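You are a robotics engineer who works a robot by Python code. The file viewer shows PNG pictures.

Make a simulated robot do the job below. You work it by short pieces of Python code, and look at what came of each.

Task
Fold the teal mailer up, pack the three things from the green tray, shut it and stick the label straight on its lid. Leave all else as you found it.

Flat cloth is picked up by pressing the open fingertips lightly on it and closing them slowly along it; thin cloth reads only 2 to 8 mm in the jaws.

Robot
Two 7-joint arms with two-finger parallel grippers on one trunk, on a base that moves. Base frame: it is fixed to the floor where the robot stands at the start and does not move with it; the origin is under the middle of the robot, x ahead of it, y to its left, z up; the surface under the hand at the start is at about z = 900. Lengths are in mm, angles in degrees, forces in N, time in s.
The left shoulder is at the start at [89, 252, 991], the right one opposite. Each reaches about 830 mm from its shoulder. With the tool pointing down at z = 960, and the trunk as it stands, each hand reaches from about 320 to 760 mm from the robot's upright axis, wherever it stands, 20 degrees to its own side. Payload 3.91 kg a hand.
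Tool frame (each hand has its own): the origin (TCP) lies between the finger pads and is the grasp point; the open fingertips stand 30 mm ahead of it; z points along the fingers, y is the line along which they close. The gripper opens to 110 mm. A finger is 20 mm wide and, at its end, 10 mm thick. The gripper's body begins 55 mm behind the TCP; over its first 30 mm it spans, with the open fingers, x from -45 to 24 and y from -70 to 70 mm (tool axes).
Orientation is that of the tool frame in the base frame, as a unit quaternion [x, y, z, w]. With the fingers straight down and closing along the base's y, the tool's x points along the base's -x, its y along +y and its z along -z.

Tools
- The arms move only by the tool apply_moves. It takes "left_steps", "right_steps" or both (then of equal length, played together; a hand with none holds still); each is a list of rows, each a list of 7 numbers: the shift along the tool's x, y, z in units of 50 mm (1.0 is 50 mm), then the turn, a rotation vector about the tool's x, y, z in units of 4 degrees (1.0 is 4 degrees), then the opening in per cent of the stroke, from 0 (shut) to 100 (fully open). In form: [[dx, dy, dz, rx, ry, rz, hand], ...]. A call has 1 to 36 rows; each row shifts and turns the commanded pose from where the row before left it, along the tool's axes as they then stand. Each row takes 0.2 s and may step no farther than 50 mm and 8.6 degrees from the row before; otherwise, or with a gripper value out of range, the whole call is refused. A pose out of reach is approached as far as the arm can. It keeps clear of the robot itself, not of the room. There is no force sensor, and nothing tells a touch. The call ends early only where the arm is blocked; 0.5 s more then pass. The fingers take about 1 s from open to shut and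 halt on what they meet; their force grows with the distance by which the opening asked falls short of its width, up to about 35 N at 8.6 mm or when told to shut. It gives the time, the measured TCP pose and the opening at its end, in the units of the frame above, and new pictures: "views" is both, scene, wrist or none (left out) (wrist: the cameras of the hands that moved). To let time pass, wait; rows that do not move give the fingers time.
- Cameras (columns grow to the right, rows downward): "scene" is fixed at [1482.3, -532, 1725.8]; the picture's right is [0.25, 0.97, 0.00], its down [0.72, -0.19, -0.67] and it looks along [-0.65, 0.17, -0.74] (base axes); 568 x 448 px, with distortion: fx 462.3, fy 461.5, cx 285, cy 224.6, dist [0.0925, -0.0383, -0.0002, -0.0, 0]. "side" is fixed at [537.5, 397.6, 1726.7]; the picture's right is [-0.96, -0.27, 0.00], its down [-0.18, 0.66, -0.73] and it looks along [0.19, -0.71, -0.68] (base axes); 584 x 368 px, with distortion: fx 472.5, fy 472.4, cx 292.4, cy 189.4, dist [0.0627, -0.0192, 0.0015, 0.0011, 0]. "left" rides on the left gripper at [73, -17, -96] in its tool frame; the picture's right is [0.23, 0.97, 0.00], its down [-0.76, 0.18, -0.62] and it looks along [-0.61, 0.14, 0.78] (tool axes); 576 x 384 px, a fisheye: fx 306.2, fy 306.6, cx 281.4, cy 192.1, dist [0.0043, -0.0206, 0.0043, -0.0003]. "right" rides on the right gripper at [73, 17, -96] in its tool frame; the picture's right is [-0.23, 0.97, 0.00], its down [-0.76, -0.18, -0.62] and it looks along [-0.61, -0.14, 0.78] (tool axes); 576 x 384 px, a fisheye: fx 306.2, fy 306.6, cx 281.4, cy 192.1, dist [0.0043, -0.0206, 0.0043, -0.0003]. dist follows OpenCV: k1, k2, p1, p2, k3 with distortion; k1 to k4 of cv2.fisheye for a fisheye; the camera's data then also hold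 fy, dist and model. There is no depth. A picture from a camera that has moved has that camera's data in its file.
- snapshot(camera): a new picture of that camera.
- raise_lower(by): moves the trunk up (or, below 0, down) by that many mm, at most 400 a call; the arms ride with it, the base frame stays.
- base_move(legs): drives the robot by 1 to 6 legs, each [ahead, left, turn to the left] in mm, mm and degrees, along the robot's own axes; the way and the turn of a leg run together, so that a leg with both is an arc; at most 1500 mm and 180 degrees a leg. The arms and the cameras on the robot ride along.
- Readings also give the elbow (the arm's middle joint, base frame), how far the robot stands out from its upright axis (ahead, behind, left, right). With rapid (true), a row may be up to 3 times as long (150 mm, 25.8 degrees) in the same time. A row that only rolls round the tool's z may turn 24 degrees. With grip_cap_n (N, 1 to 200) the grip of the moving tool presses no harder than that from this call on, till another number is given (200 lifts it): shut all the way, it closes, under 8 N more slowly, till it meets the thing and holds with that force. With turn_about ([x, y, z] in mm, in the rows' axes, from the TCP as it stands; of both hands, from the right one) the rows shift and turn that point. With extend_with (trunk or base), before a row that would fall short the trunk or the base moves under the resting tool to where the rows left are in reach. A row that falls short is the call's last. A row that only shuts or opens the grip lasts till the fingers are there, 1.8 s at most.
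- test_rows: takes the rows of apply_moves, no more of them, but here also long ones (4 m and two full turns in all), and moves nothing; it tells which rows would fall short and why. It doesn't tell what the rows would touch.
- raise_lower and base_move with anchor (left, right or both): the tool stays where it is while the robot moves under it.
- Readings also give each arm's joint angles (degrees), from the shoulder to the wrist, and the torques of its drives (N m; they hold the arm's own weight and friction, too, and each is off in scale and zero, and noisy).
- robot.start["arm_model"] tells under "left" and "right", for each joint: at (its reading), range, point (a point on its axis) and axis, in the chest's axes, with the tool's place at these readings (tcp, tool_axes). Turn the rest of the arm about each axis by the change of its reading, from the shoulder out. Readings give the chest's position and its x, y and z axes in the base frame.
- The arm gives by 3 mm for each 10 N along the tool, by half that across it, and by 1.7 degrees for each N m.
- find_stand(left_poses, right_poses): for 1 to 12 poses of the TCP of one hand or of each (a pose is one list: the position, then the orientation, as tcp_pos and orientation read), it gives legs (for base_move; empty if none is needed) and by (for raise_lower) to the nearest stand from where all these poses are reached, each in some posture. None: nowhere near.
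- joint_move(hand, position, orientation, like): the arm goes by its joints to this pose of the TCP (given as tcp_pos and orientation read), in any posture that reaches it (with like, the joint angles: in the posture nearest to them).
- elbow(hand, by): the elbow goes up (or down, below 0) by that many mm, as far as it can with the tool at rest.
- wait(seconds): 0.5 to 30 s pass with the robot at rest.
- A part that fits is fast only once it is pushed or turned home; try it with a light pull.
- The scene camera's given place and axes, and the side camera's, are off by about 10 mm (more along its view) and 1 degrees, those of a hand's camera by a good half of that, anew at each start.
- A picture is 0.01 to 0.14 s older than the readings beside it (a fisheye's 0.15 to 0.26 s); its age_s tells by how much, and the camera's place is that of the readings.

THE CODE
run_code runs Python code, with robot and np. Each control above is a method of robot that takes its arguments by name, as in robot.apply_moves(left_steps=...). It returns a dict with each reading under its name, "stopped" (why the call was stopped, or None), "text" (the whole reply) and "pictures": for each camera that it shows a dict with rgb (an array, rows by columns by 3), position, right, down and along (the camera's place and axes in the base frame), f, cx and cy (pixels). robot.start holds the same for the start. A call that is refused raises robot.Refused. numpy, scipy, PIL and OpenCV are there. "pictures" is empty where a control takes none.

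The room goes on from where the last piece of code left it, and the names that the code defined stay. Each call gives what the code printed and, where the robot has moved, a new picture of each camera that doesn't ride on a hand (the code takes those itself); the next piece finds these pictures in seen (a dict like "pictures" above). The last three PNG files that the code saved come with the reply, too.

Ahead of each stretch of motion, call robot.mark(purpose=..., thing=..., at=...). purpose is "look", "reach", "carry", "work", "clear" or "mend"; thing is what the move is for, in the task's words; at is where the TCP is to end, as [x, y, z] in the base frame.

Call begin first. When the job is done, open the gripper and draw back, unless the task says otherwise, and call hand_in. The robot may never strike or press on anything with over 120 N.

Request:
begin()

```text
The code runs in /workdir/runs/start0.
clock: 0.0
left_tcp_pos: [472.8, 70.6, 1139.2]
left_orientation: [0.0, 1.0, 0.0, 0.0]
left_opening: 110.0
left_joint angles: [161.5, 16.2, -80.1, 76.0, -59.0, 115.2, -110.0]
left_joint torques: [17.11, 1.55, 5.56, -2.85, -0.02, -0.01, 0.07]
left_elbow: [355.8, 316.9, 1187.5]
right_tcp_pos: [388.8, -321.4, 1040.9]
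right_orientation: [0.001, 1.0, 0.0, 0.0]
right_opening: 110.1
right_joint angles: [28.6, 127.4, 34.0, 116.6, 133.4, -91.5, 41.3]
right_joint torques: [7.69, 8.18, 5.77, -4.46, 0.04, 0.01, 0.0]
right_elbow: [141.4, -506.2, 1201.1]
trunk travel left (down, up): [-250.0, 264.0]
robot x, y, heading: [0.1, -1.6, -0.0]
stands out: [519.0, 321.0, 389.0, 587.0]
chest position: [72.4, 0.5, 1002.9]
chest axes: [[0.8068, 0.0, -0.5908], [0.0, 1.0, 0.0], [0.5908, 0.0, 0.8068]]
at 0 s; pictures: scene, side
```

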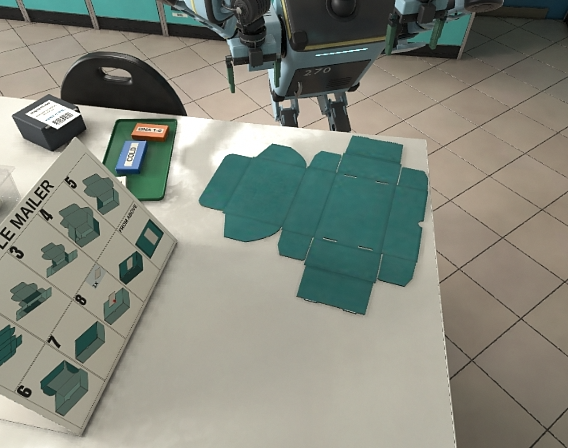

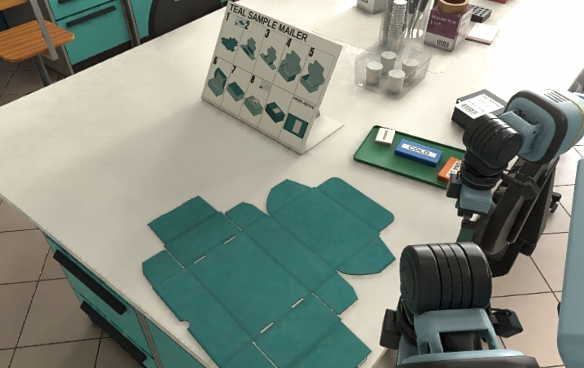

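```python
import cv2, numpy as np
from PIL import Image
print(robot.start.keys())
print(robot.start['arm_model'])
P={}
for c in ['scene','side','left','right']:
    r=robot.snapshot(camera=c)
    P[c]=r['pictures'][c]
    print(c,{k:v for k,v in P[c].items() if k!='rgb'})
def save(img,name,s=2,crop=None):
    if crop is not None:
        x0,y0,x1,y1=crop; img=img[y0:y1,x0:x1]
    Image.fromarray(img).resize((int(img.shape[1]*s),int(img.shape[0]*s)),Image.LANCZOS).save(name)
save(P['scene']['rgb'],'a.png',2.5)
save(P['left']['rgb'],'b.png',2)
save(P['right']['rgb'],'c.png',2)
```

```text
dict_keys(['stopped', 'text', 'clock', 'left_tcp_pos', 'left_orientation', 'left_opening', 'left_joint angles', 'left_joint torques', 'left_elbow', 'right_tcp_pos', 'right_orientation', 'right_opening', 'right_joint angles', 'right_joint torques', 'right_elbow', 'trunk travel left (down, up)', 'robot x, y, heading', 'stands out', 'chest position', 'chest axes', 'pictures', 'arm_model'])
{'left': {'at': [161.54, 16.23, -80.06, 76.02, -58.99, 115.16, -110.04], 'range': [[-66.0, 170.0], [-23.0, 147.0], [-147.0, 147.0], [2.0, 144.0], [-164.0, 164.0], [-115.0, 115.0], [-172.0, 172.0]], 'point': [[20.0, 182.0, 0.0], [20.0, 252.0, 0.0], [50.3, 279.9, 90.9], [118.9, 316.7, 312.6], [128.2, 248.1, 388.6], [128.0, 70.5, 498.6], [160.5, 70.5, 454.2]], 'axis': [[0.0, -1.0, 0.0], [-0.9486, 0.0, 0.3166], [-0.3039, -0.2795, -0.9108], [0.9496, -0.1658, -0.266], [0.0009, 0.8501, -0.5266], [0.7579, 0.3429, 0.5549], [-0.5908, 0.0002, 0.8068]], 'slides': [False, False, False, False, False, False, False], 'tcp': [240.2, 70.5, 345.3], 'tool_axes': [[-0.8068, -0.0002, -0.5908], [-0.0001, 1.0, -0.0003], [0.5908, -0.0002, -0.8068]]}, 'right': {'at': [28.64, 127.38, 33.99, 116.61, 133.38, -91.49, 41.27], 'range':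 [[-66.0, 170.0], [-23.0, 147.0], [-147.0, 147.0], [2.0, 144.0], [-164.0, 164.0], [-115.0, 115.0], [-172.0, 172.0]], 'point': [[20.0, -182.0, 0.0], [20.0, -252.0, 0.0], [-9.1, -331.3, 53.2], [-61.4, -506.3, 201.0], [-4.2, -458.2, 271.6], [119.2, -320.4, 368.7], [151.7, -320.4, 324.3]], 'axis': [[0.0, -1.0, 0.0], [-0.8777, 0.0, -0.4793], [-0.291, -0.7946, 0.5329], [-0.8064, 0.5034, 0.3103], [0.5906, 0.6594, 0.4651], [0.5324, -0.7516, 0.3895], [0.5908, 0.0004, -0.8068]], 'slides': [False, False, False, False, False, False, False], 'tcp': [231.4, -320.4, 215.4], 'tool_axes': [[-0.8068, -0.0001, -0.5908], [-0.0003, 1.0, 0.0002], [0.5908, 0.0004, -0.8068]]}}
scene {'position': array([1482.3, -532. , 1725.8]), 'right': array([0.2542, 0.9672, 0.    ]), 'down': array([ 0.7172, -0.1885, -0.6709]), 'along': array([-0.6489,  0.1705, -0.7416]), 'f': 462.3, 'cx': 285.0, 'cy': 224.6, 'fy': 461.5, 'dist': array([ 0.0925, -0.0383, -0.0002, -0.    ,  0.    ]), 'model': 'radial', 'age_s': 0.035}
side {'position': array([ 537.5,  397.6, 1726.7]), 'right': array([-0.9642, -0.2652,  0.    ]), 'down': array([-0.1806,  0.6565, -0.7324]), 'along': array([ 0.1942, -0.7062, -0.6809]), 'f': 472.5, 'cx': 292.4, 'cy': 189.4, 'fy': 472.4, 'dist': array([ 0.0627, -0.0192,  0.0015,  0.0011,  0.    ]), 'model': 'radial', 'age_s': 0.027}
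left {'position': array([ 397.5,   52.8, 1234.3]), 'right': array([-2.273e-01,  9.738e-01,  9.000e-04]), 'down': array([0.762 , 0.1773, 0.6228]), 'along': array([ 0.6064,  0.1423, -0.7823]), 'f': 306.2, 'cx': 281.4, 'cy': 192.1, 'fy': 306.6, 'dist': array([ 0.0043, -0.0206,  0.0043, -0.0003]), 'model': 'fisheye', 'age_s': 0.245}
right {'position': array([ 314.7, -302.9, 1135.9]), 'right': array([ 2.265e-01,  9.740e-01, -9.000e-04]), 'down': array([ 0.7611, -0.1765,  0.6243]), 'along': array([ 0.6079, -0.1421, -0.7813]), 'f': 306.2, 'cx': 281.4, 'cy': 192.1, 'fy': 306.6, 'dist': array([ 0.0043, -0.0206,  0.0043, -0.0003]), 'model': 'fisheye', 'age_s': 0.23}
at 0 s; pictures: a.png, b.png, c.png
```

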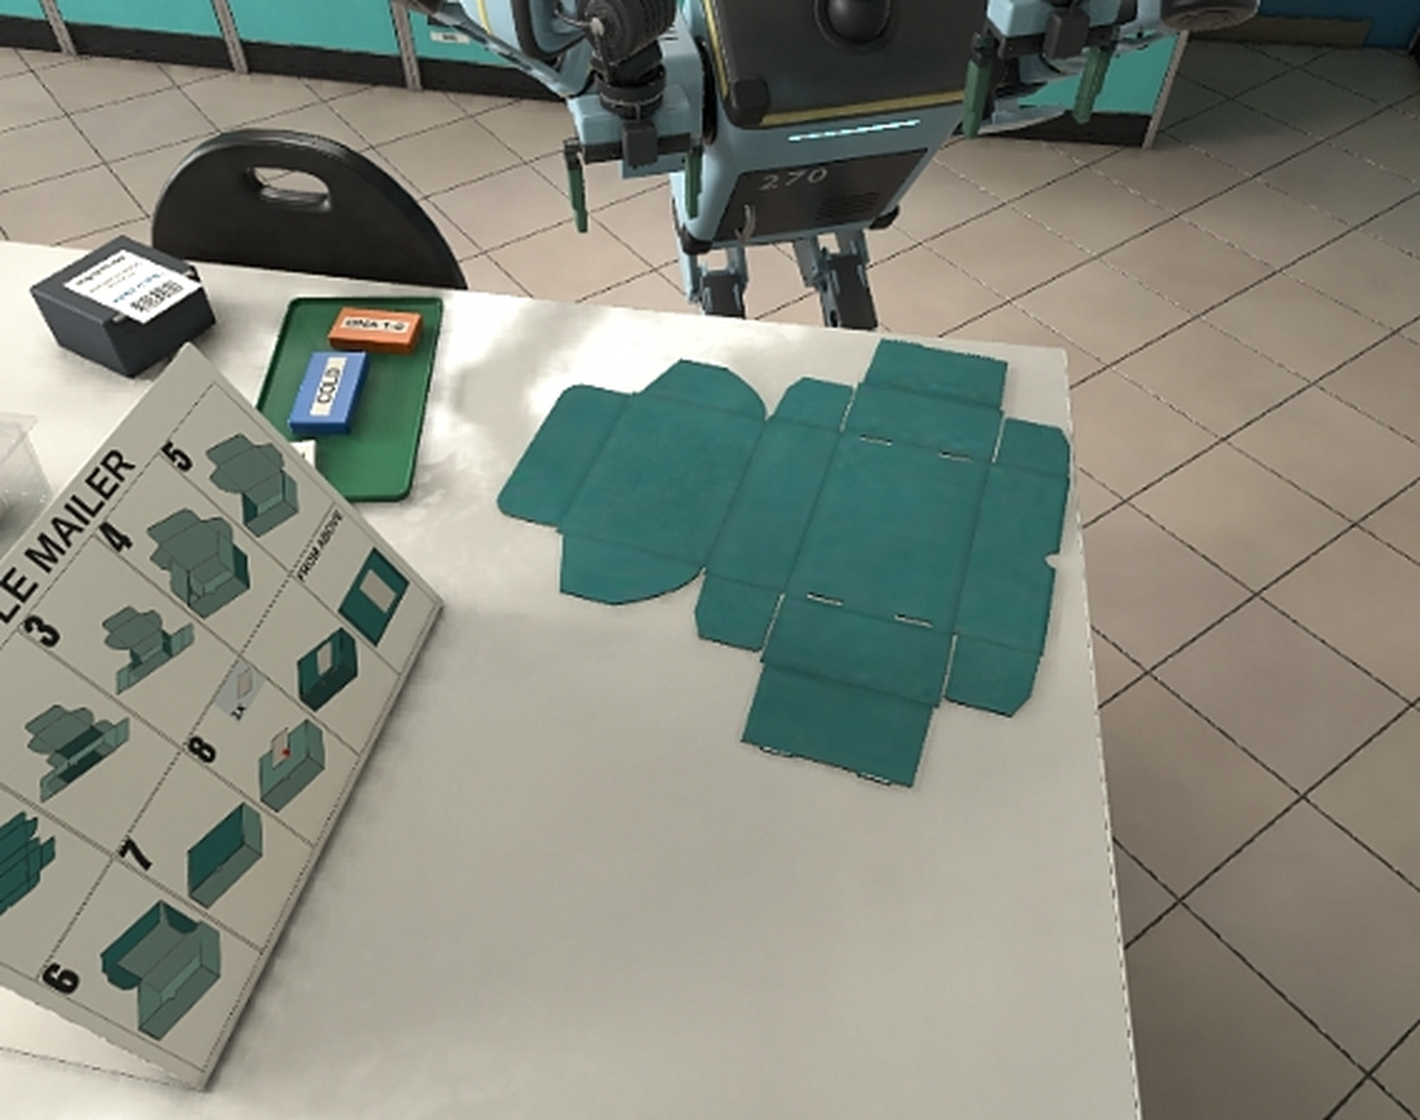

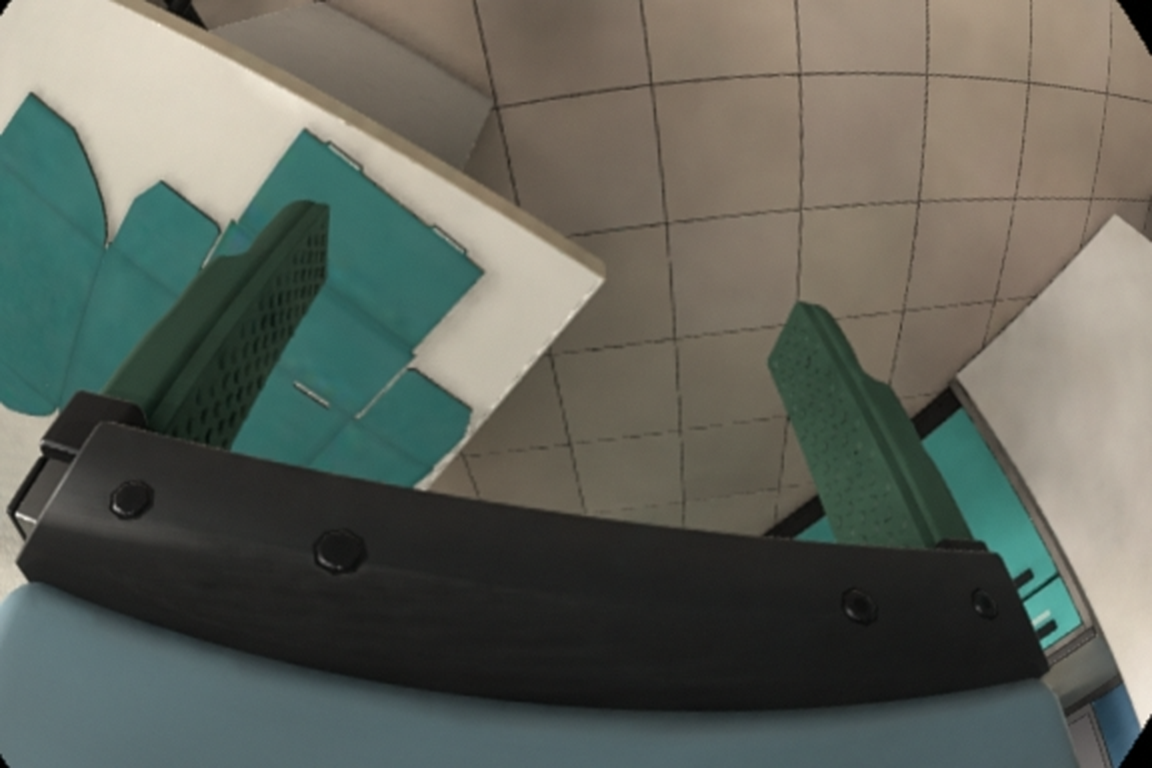

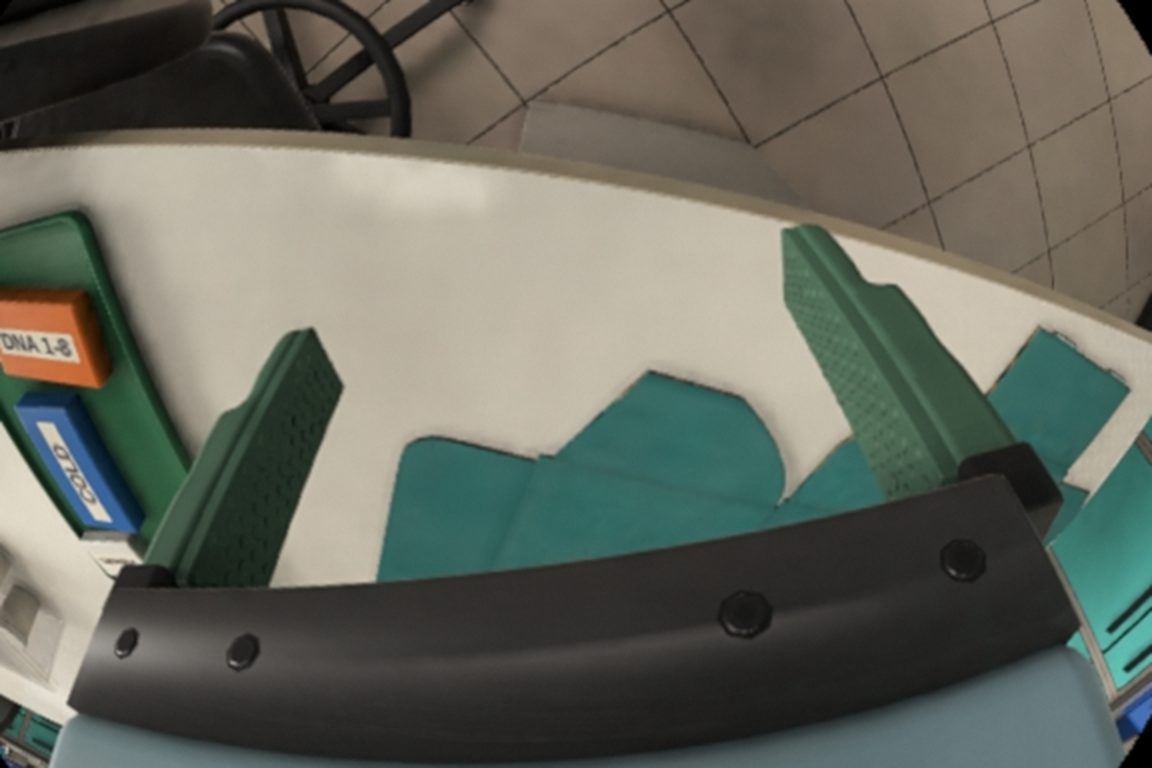

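```python
def avg(cam,n=6):
    ims=[robot.snapshot(camera=cam)['pictures'][cam]['rgb'].astype(float) for i in range(n)]
    return np.clip(np.mean(ims,0),0,255).astype(np.uint8)
S=avg('scene'); D=avg('side')
save(D,'a.png',2.5)
save(D,'b.png',8,(190,0,350,160))
im=np.ascontiguousarray(S)
# rectify the board from the scene picture
src=np.float32([[75,137],[177,242],[82,436],[-100,330]])
save(np.rot90(S[130:448,0:200],-1).copy(),'c.png',4.5)
```

```text
at 0 s; pictures: a.png, b.png, c.png
```

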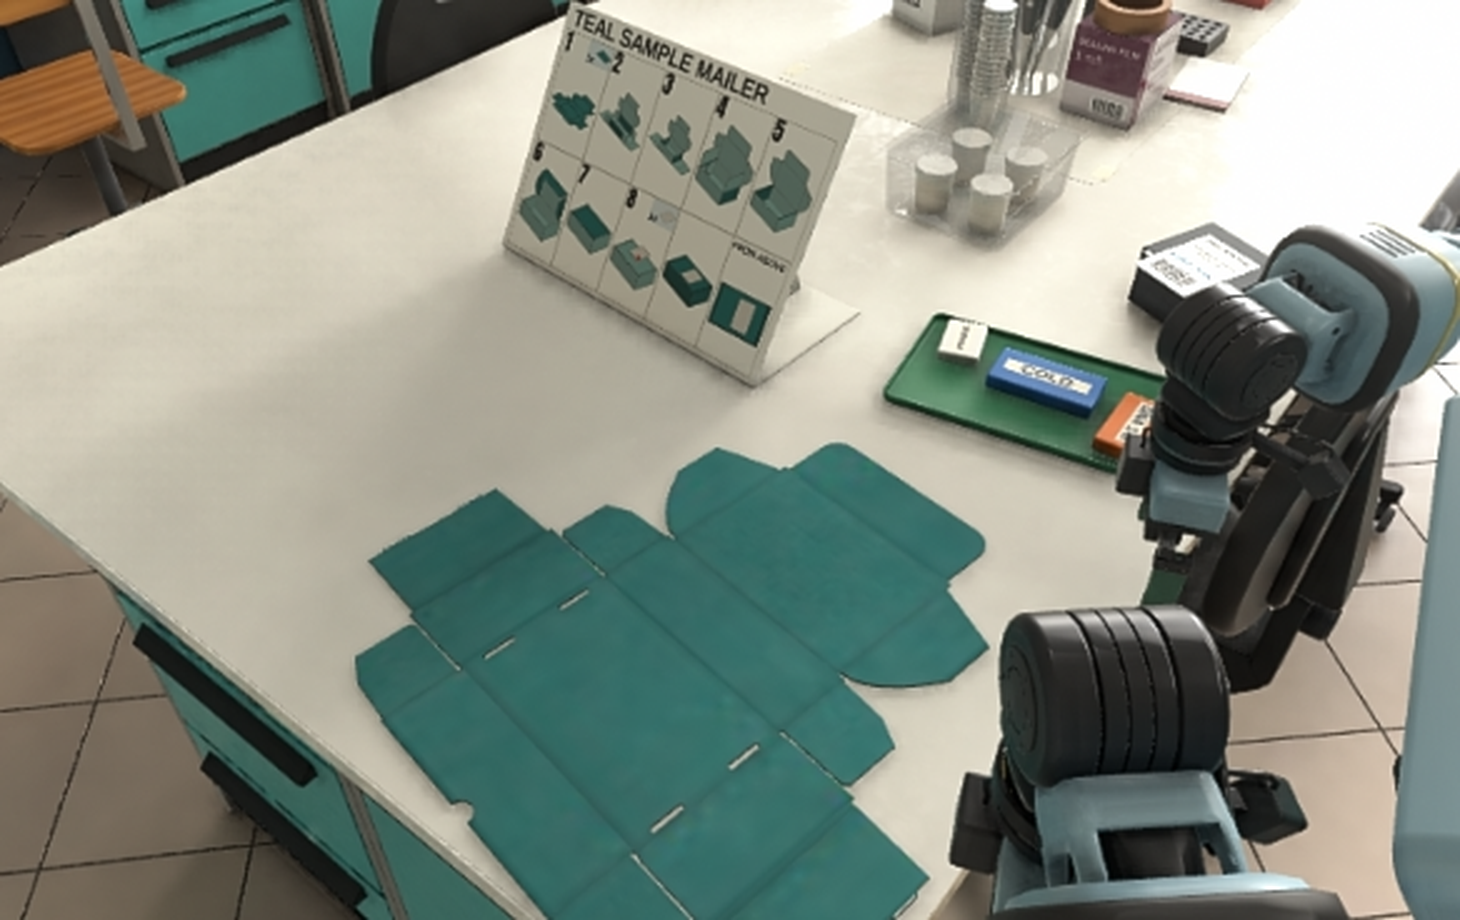

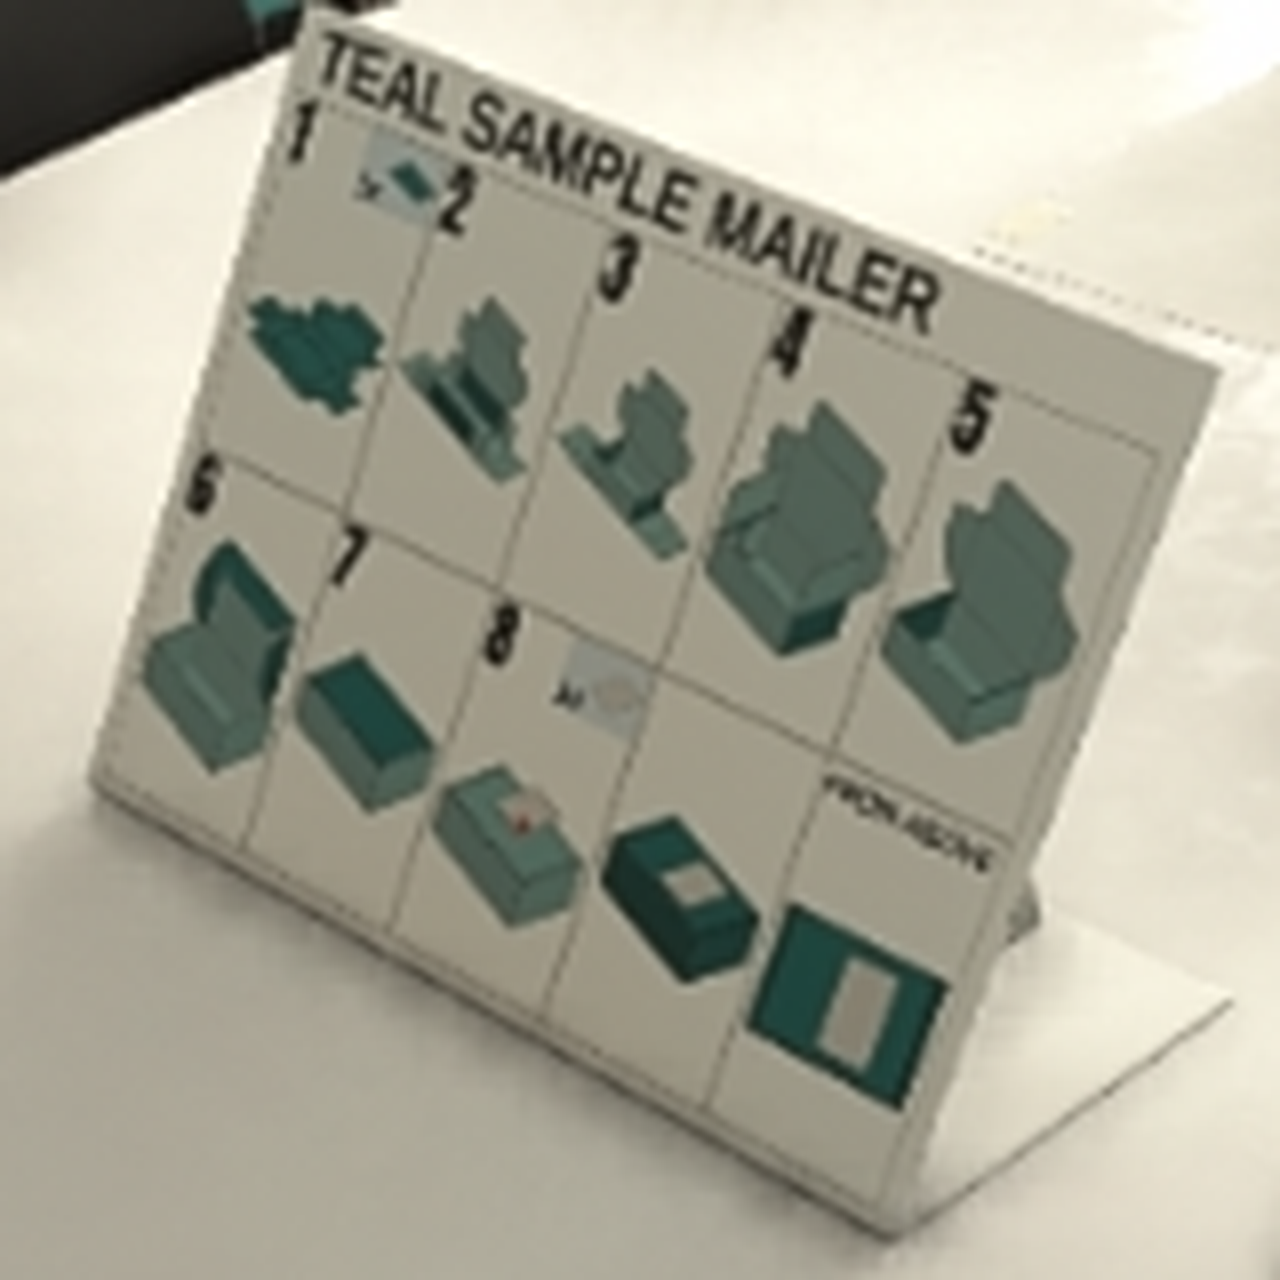

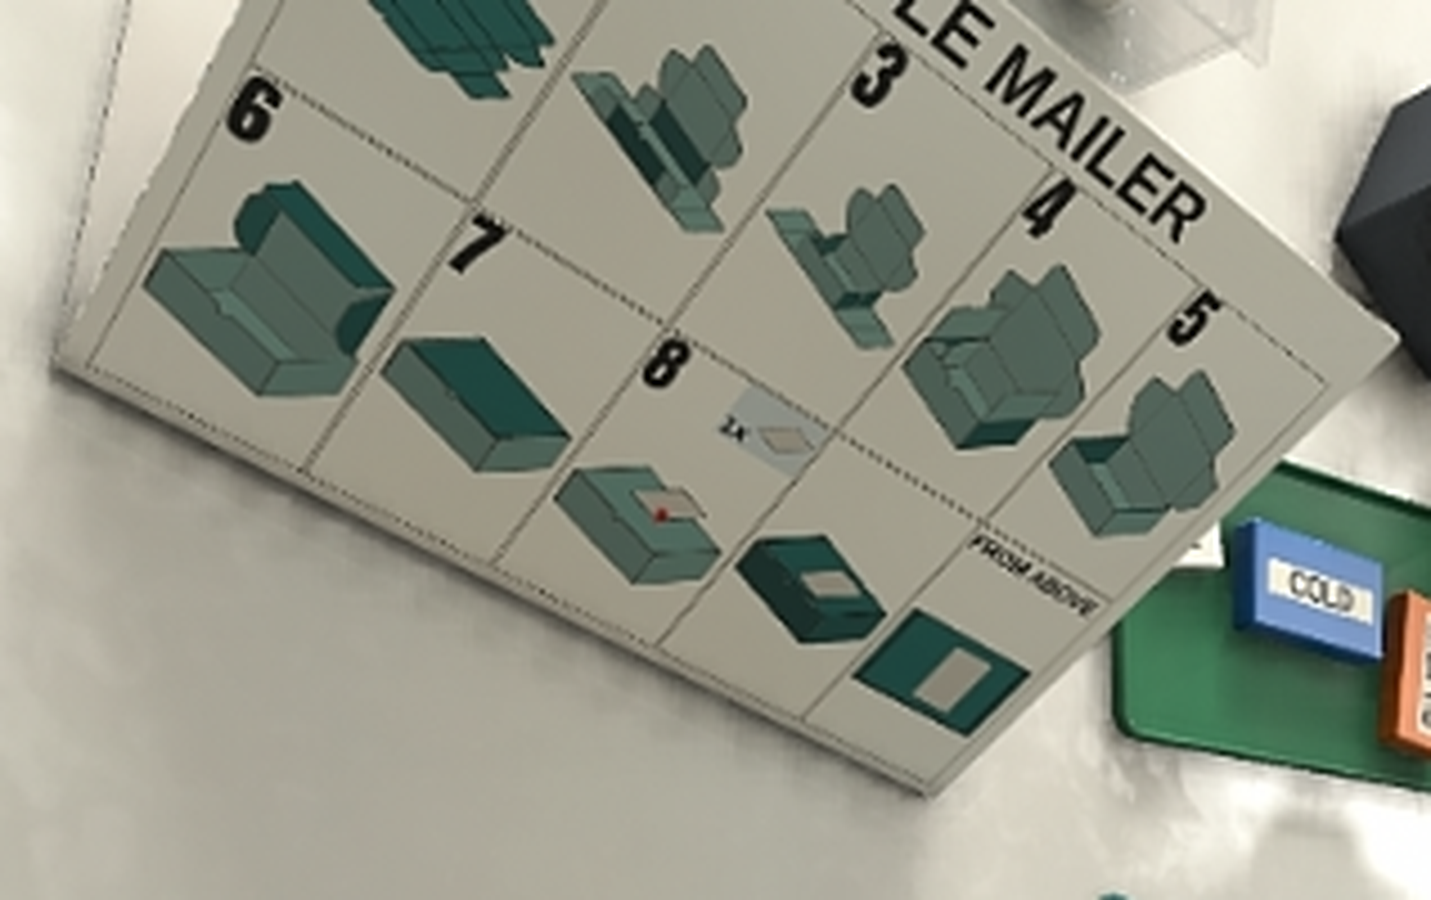

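```python
from scipy.spatial.transform import Rotation as Rot
from scipy.optimize import least_squares
def camR(c): 
    M=np.array([c['right'],c['down'],c['along']],float)
    u,s,vt=np.linalg.svd(M); return u@vt
def proj(c,X):
    X=np.atleast_2d(np.array(X,float)); q=(X-c['position'])@camR(c).T
    if c['model']=='fisheye':
        r=np.hypot(q[:,0],q[:,1]); th=np.arctan2(r,q[:,2]); k=c['dist']
        td=th*(1+k[0]*th**2+k[1]*th**4+k[2]*th**6+k[3]*th**8)
        x=q[:,0]/np.maximum(r,1e-9)*td; y=q[:,1]/np.maximum(r,1e-9)*td
    else:
        a=q[:,0]/q[:,2]; b=q[:,1]/q[:,2]; r2=a*a+b*b; k1,k2,p1,p2,k3=c['dist']
        d=1+k1*r2+k2*r2**2+k3*r2**3
        x=a*d+2*p1*a*b+p2*(r2+2*a*a); y=b*d+p1*(r2+2*b*b)+2*p2*a*b
    return np.c_[c['f']*x+c['cx'],c['fy']*y+c['cy']]
def ray(c,uv):
    uv=np.atleast_2d(np.array(uv,float)); K=np.array([[c['f'],0,c['cx']],[0,c['fy'],c['cy']],[0,0,1]])
    if c['model']=='fisheye':
        x=(uv[:,0]-c['cx'])/c['f']; y=(uv[:,1]-c['cy'])/c['fy']; td=np.hypot(x,y); th=td.copy(); k=c['dist']
        for i in range(20): th=td/(1+k[0]*th**2+k[1]*th**4+k[2]*th**6+k[3]*th**8)
        q=np.c_[np.sin(th)*x/np.maximum(td,1e-9),np.sin(th)*y/np.maximum(td,1e-9),np.cos(th)]
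    else:
        n=cv2.undistortPoints(uv.reshape(-1,1,2),K,np.array(c['dist'],float)).reshape(-1,2)
        q=np.c_[n,np.ones(len(n))]; q/=np.linalg.norm(q,axis=1)[:,None]
    return q@camR(c)
def onz(c,uv,z):
    d=ray(c,uv); t=(z-c['position'][2])/d[:,2]; return c['position']+d*t[:,None]
def tri(obs):
    A=np.zeros((3,3)); b=np.zeros(3)
    for c,uv in obs:
        d=ray(c,uv)[0]; M=np.eye(3)-np.outer(d,d); A+=M; b+=M@c['position']
    X=np.linalg.solve(A,b)
    return X,[float(np.linalg.norm(np.cross(X-c['position'],ray(c,uv)[0]))) for c,uv in obs]
def top(c,img,z,xr,yr,s=2,grid=50):
    # picture: up=+x, left=+y
    xs=np.arange(xr[1],xr[0],-1/s); ys=np.arange(yr[1],yr[0],-1/s)
    Y,X=np.meshgrid(ys,xs); uv=proj(c,np.c_[X.ravel(),Y.ravel(),np.full(X.size,z)]).astype(np.float32)
    o=cv2.remap(img,uv[:,0].reshape(X.shape),uv[:,1].reshape(X.shape),cv2.INTER_CUBIC)
    if grid:
        for x in range(int(np.ceil(xr[0]/grid))*grid,int(xr[1]),grid):
            r=int((xr[1]-x)*s); cv2.line(o,(0,r),(12,r),(255,0,0),1); cv2.putText(o,str(x),(14,r+4),0,0.45,(255,0,0),1)
            for y in range(int(np.ceil(yr[0]/grid))*grid,int(yr[1]),grid):
                cv2.drawMarker(o,(int((yr[1]-y)*s),r),(255,0,0),cv2.MARKER_CROSS,5,1)
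        for y in range(int(np.ceil(yr[0]/grid))*grid,int(yr[1]),grid):
            q=int((yr[1]-y)*s); cv2.putText(o,str(y),(q-15,14),0,0.45,(255,0,0),1)
    return o
Image.fromarray(top(P['scene'],S,900,(250,900),(-600,150),1.8)).save('a.png')
Image.fromarray(top(P['side'],D,900,(250,900),(-600,150),1.8)).save('b.png')
L0=avg('left'); R0=avg('right')
a=top(P['left'],L0,900,(250,650),(-600,150),1.8); b=top(P['right'],R0,900,(250,650),(-600,150),1.8)
Image.fromarray(np.vstack([a,b])).save('c.png')
```

```text
at 0 s; pictures: a.png, b.png, c.png
```

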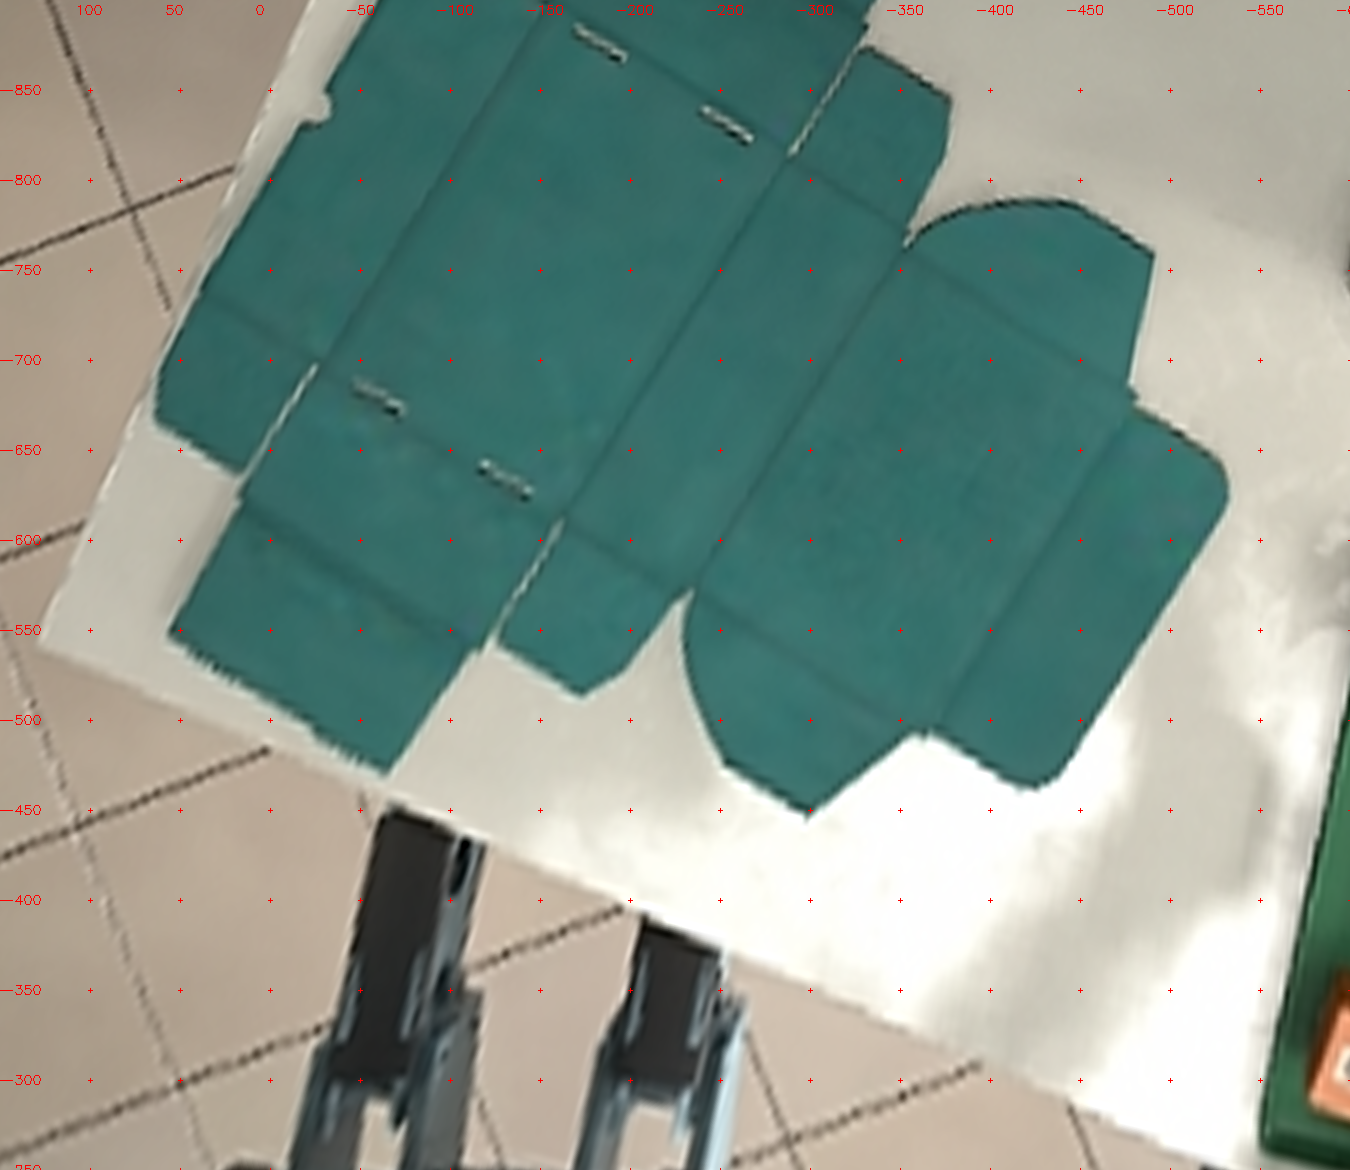

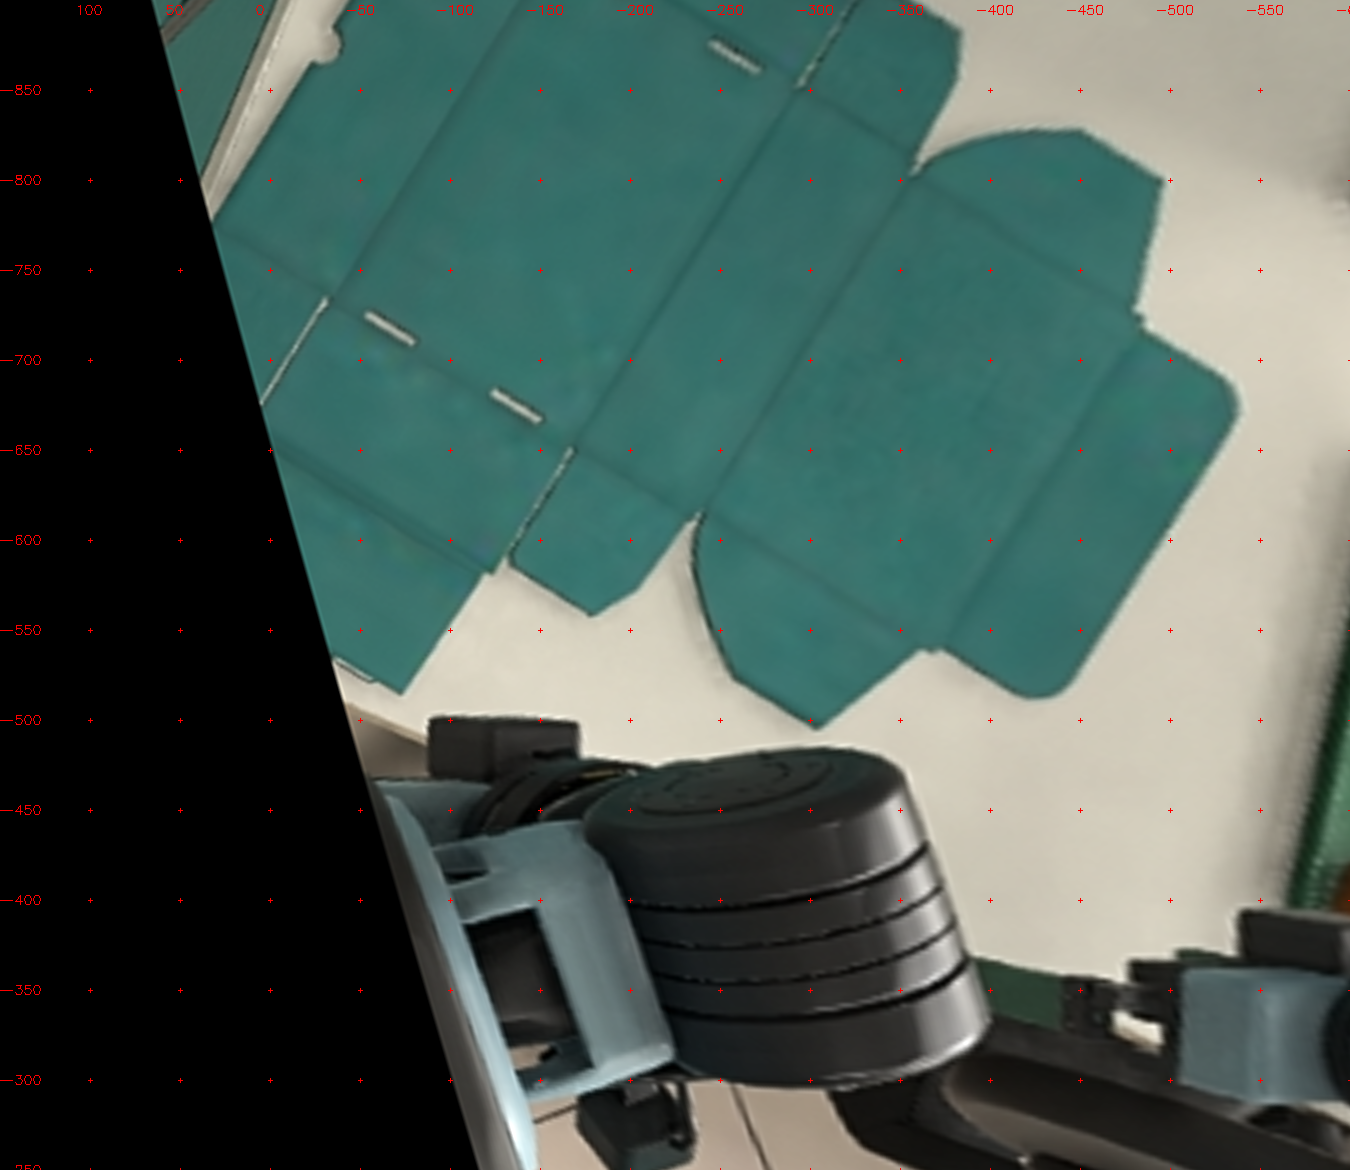

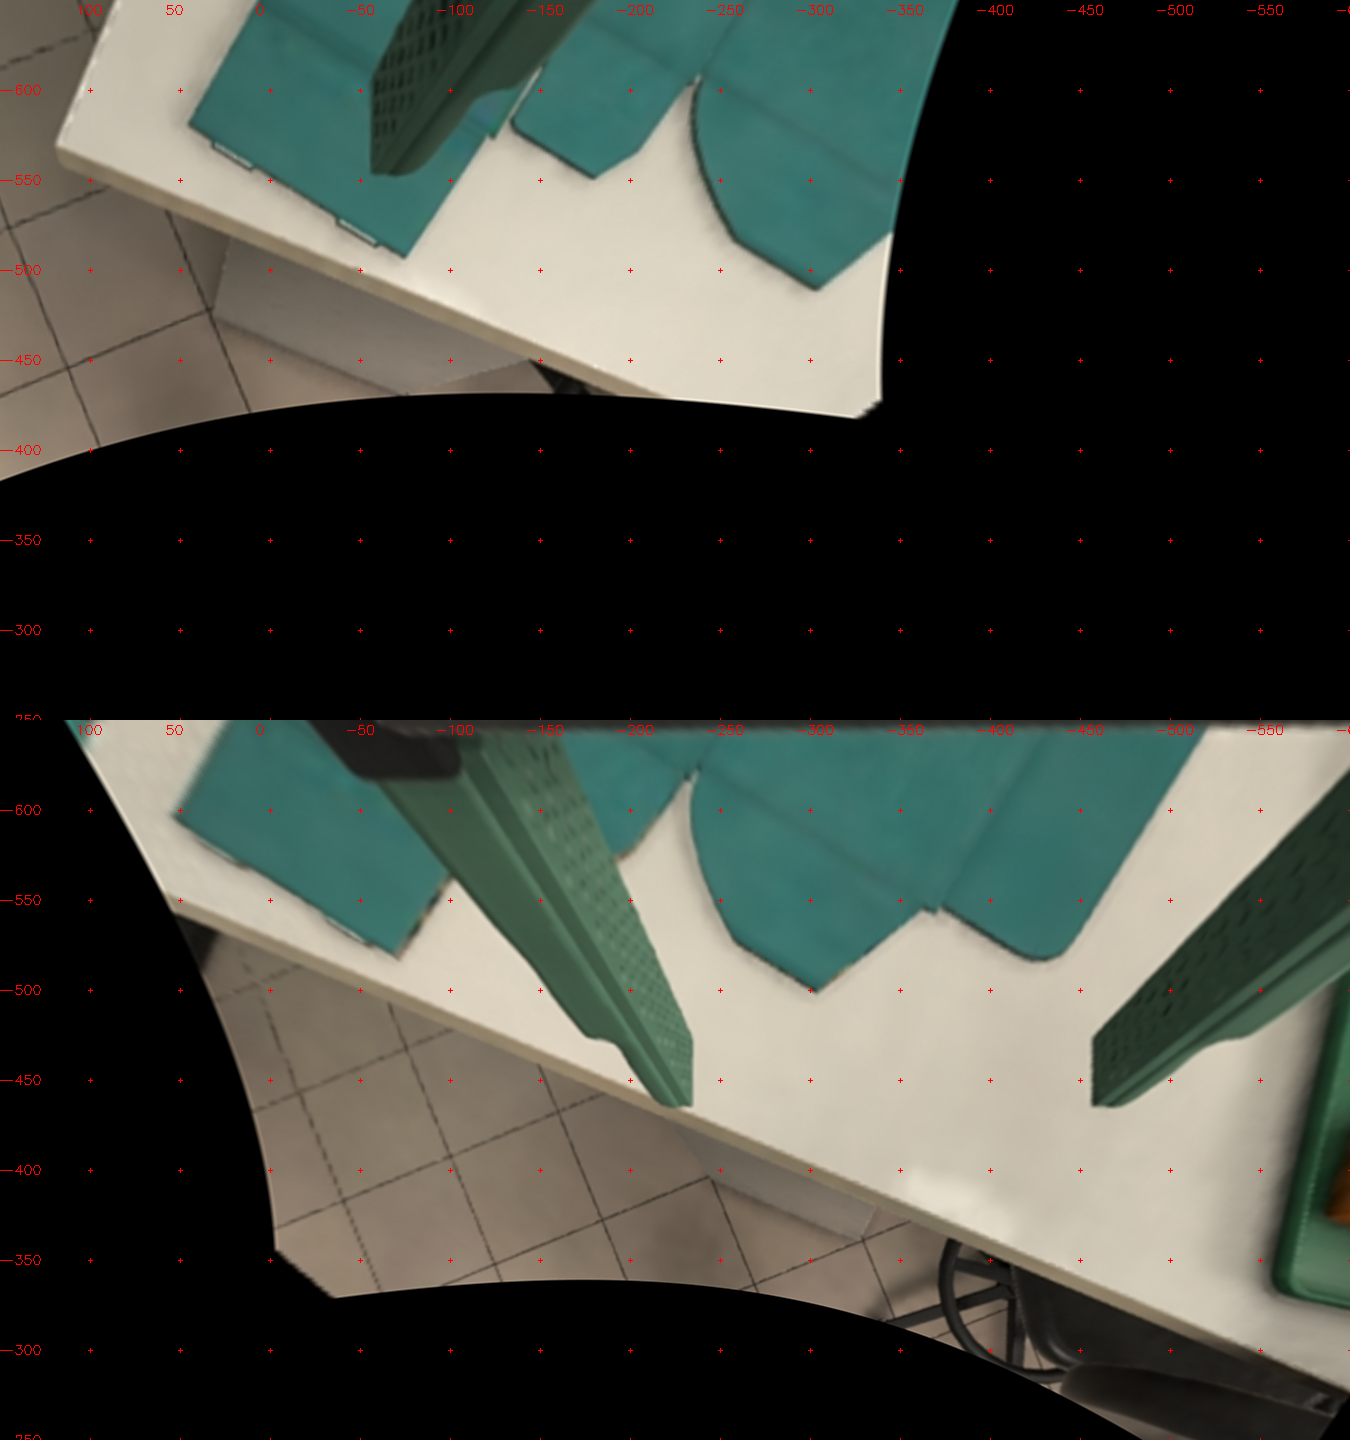

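```python
Image.fromarray(top(P['scene'],S,900,(400,1100),(-600,150),2)).save('a.png')
Image.fromarray(top(P['side'],D,900,(400,1100),(-600,150),2)).save('b.png')
Image.fromarray(top(P['side'],D,900,(-100,1300),(-1400,200),0.9,100)).save('c.png')
```

```text
at 0 s; pictures: a.png, b.png, c.png
```

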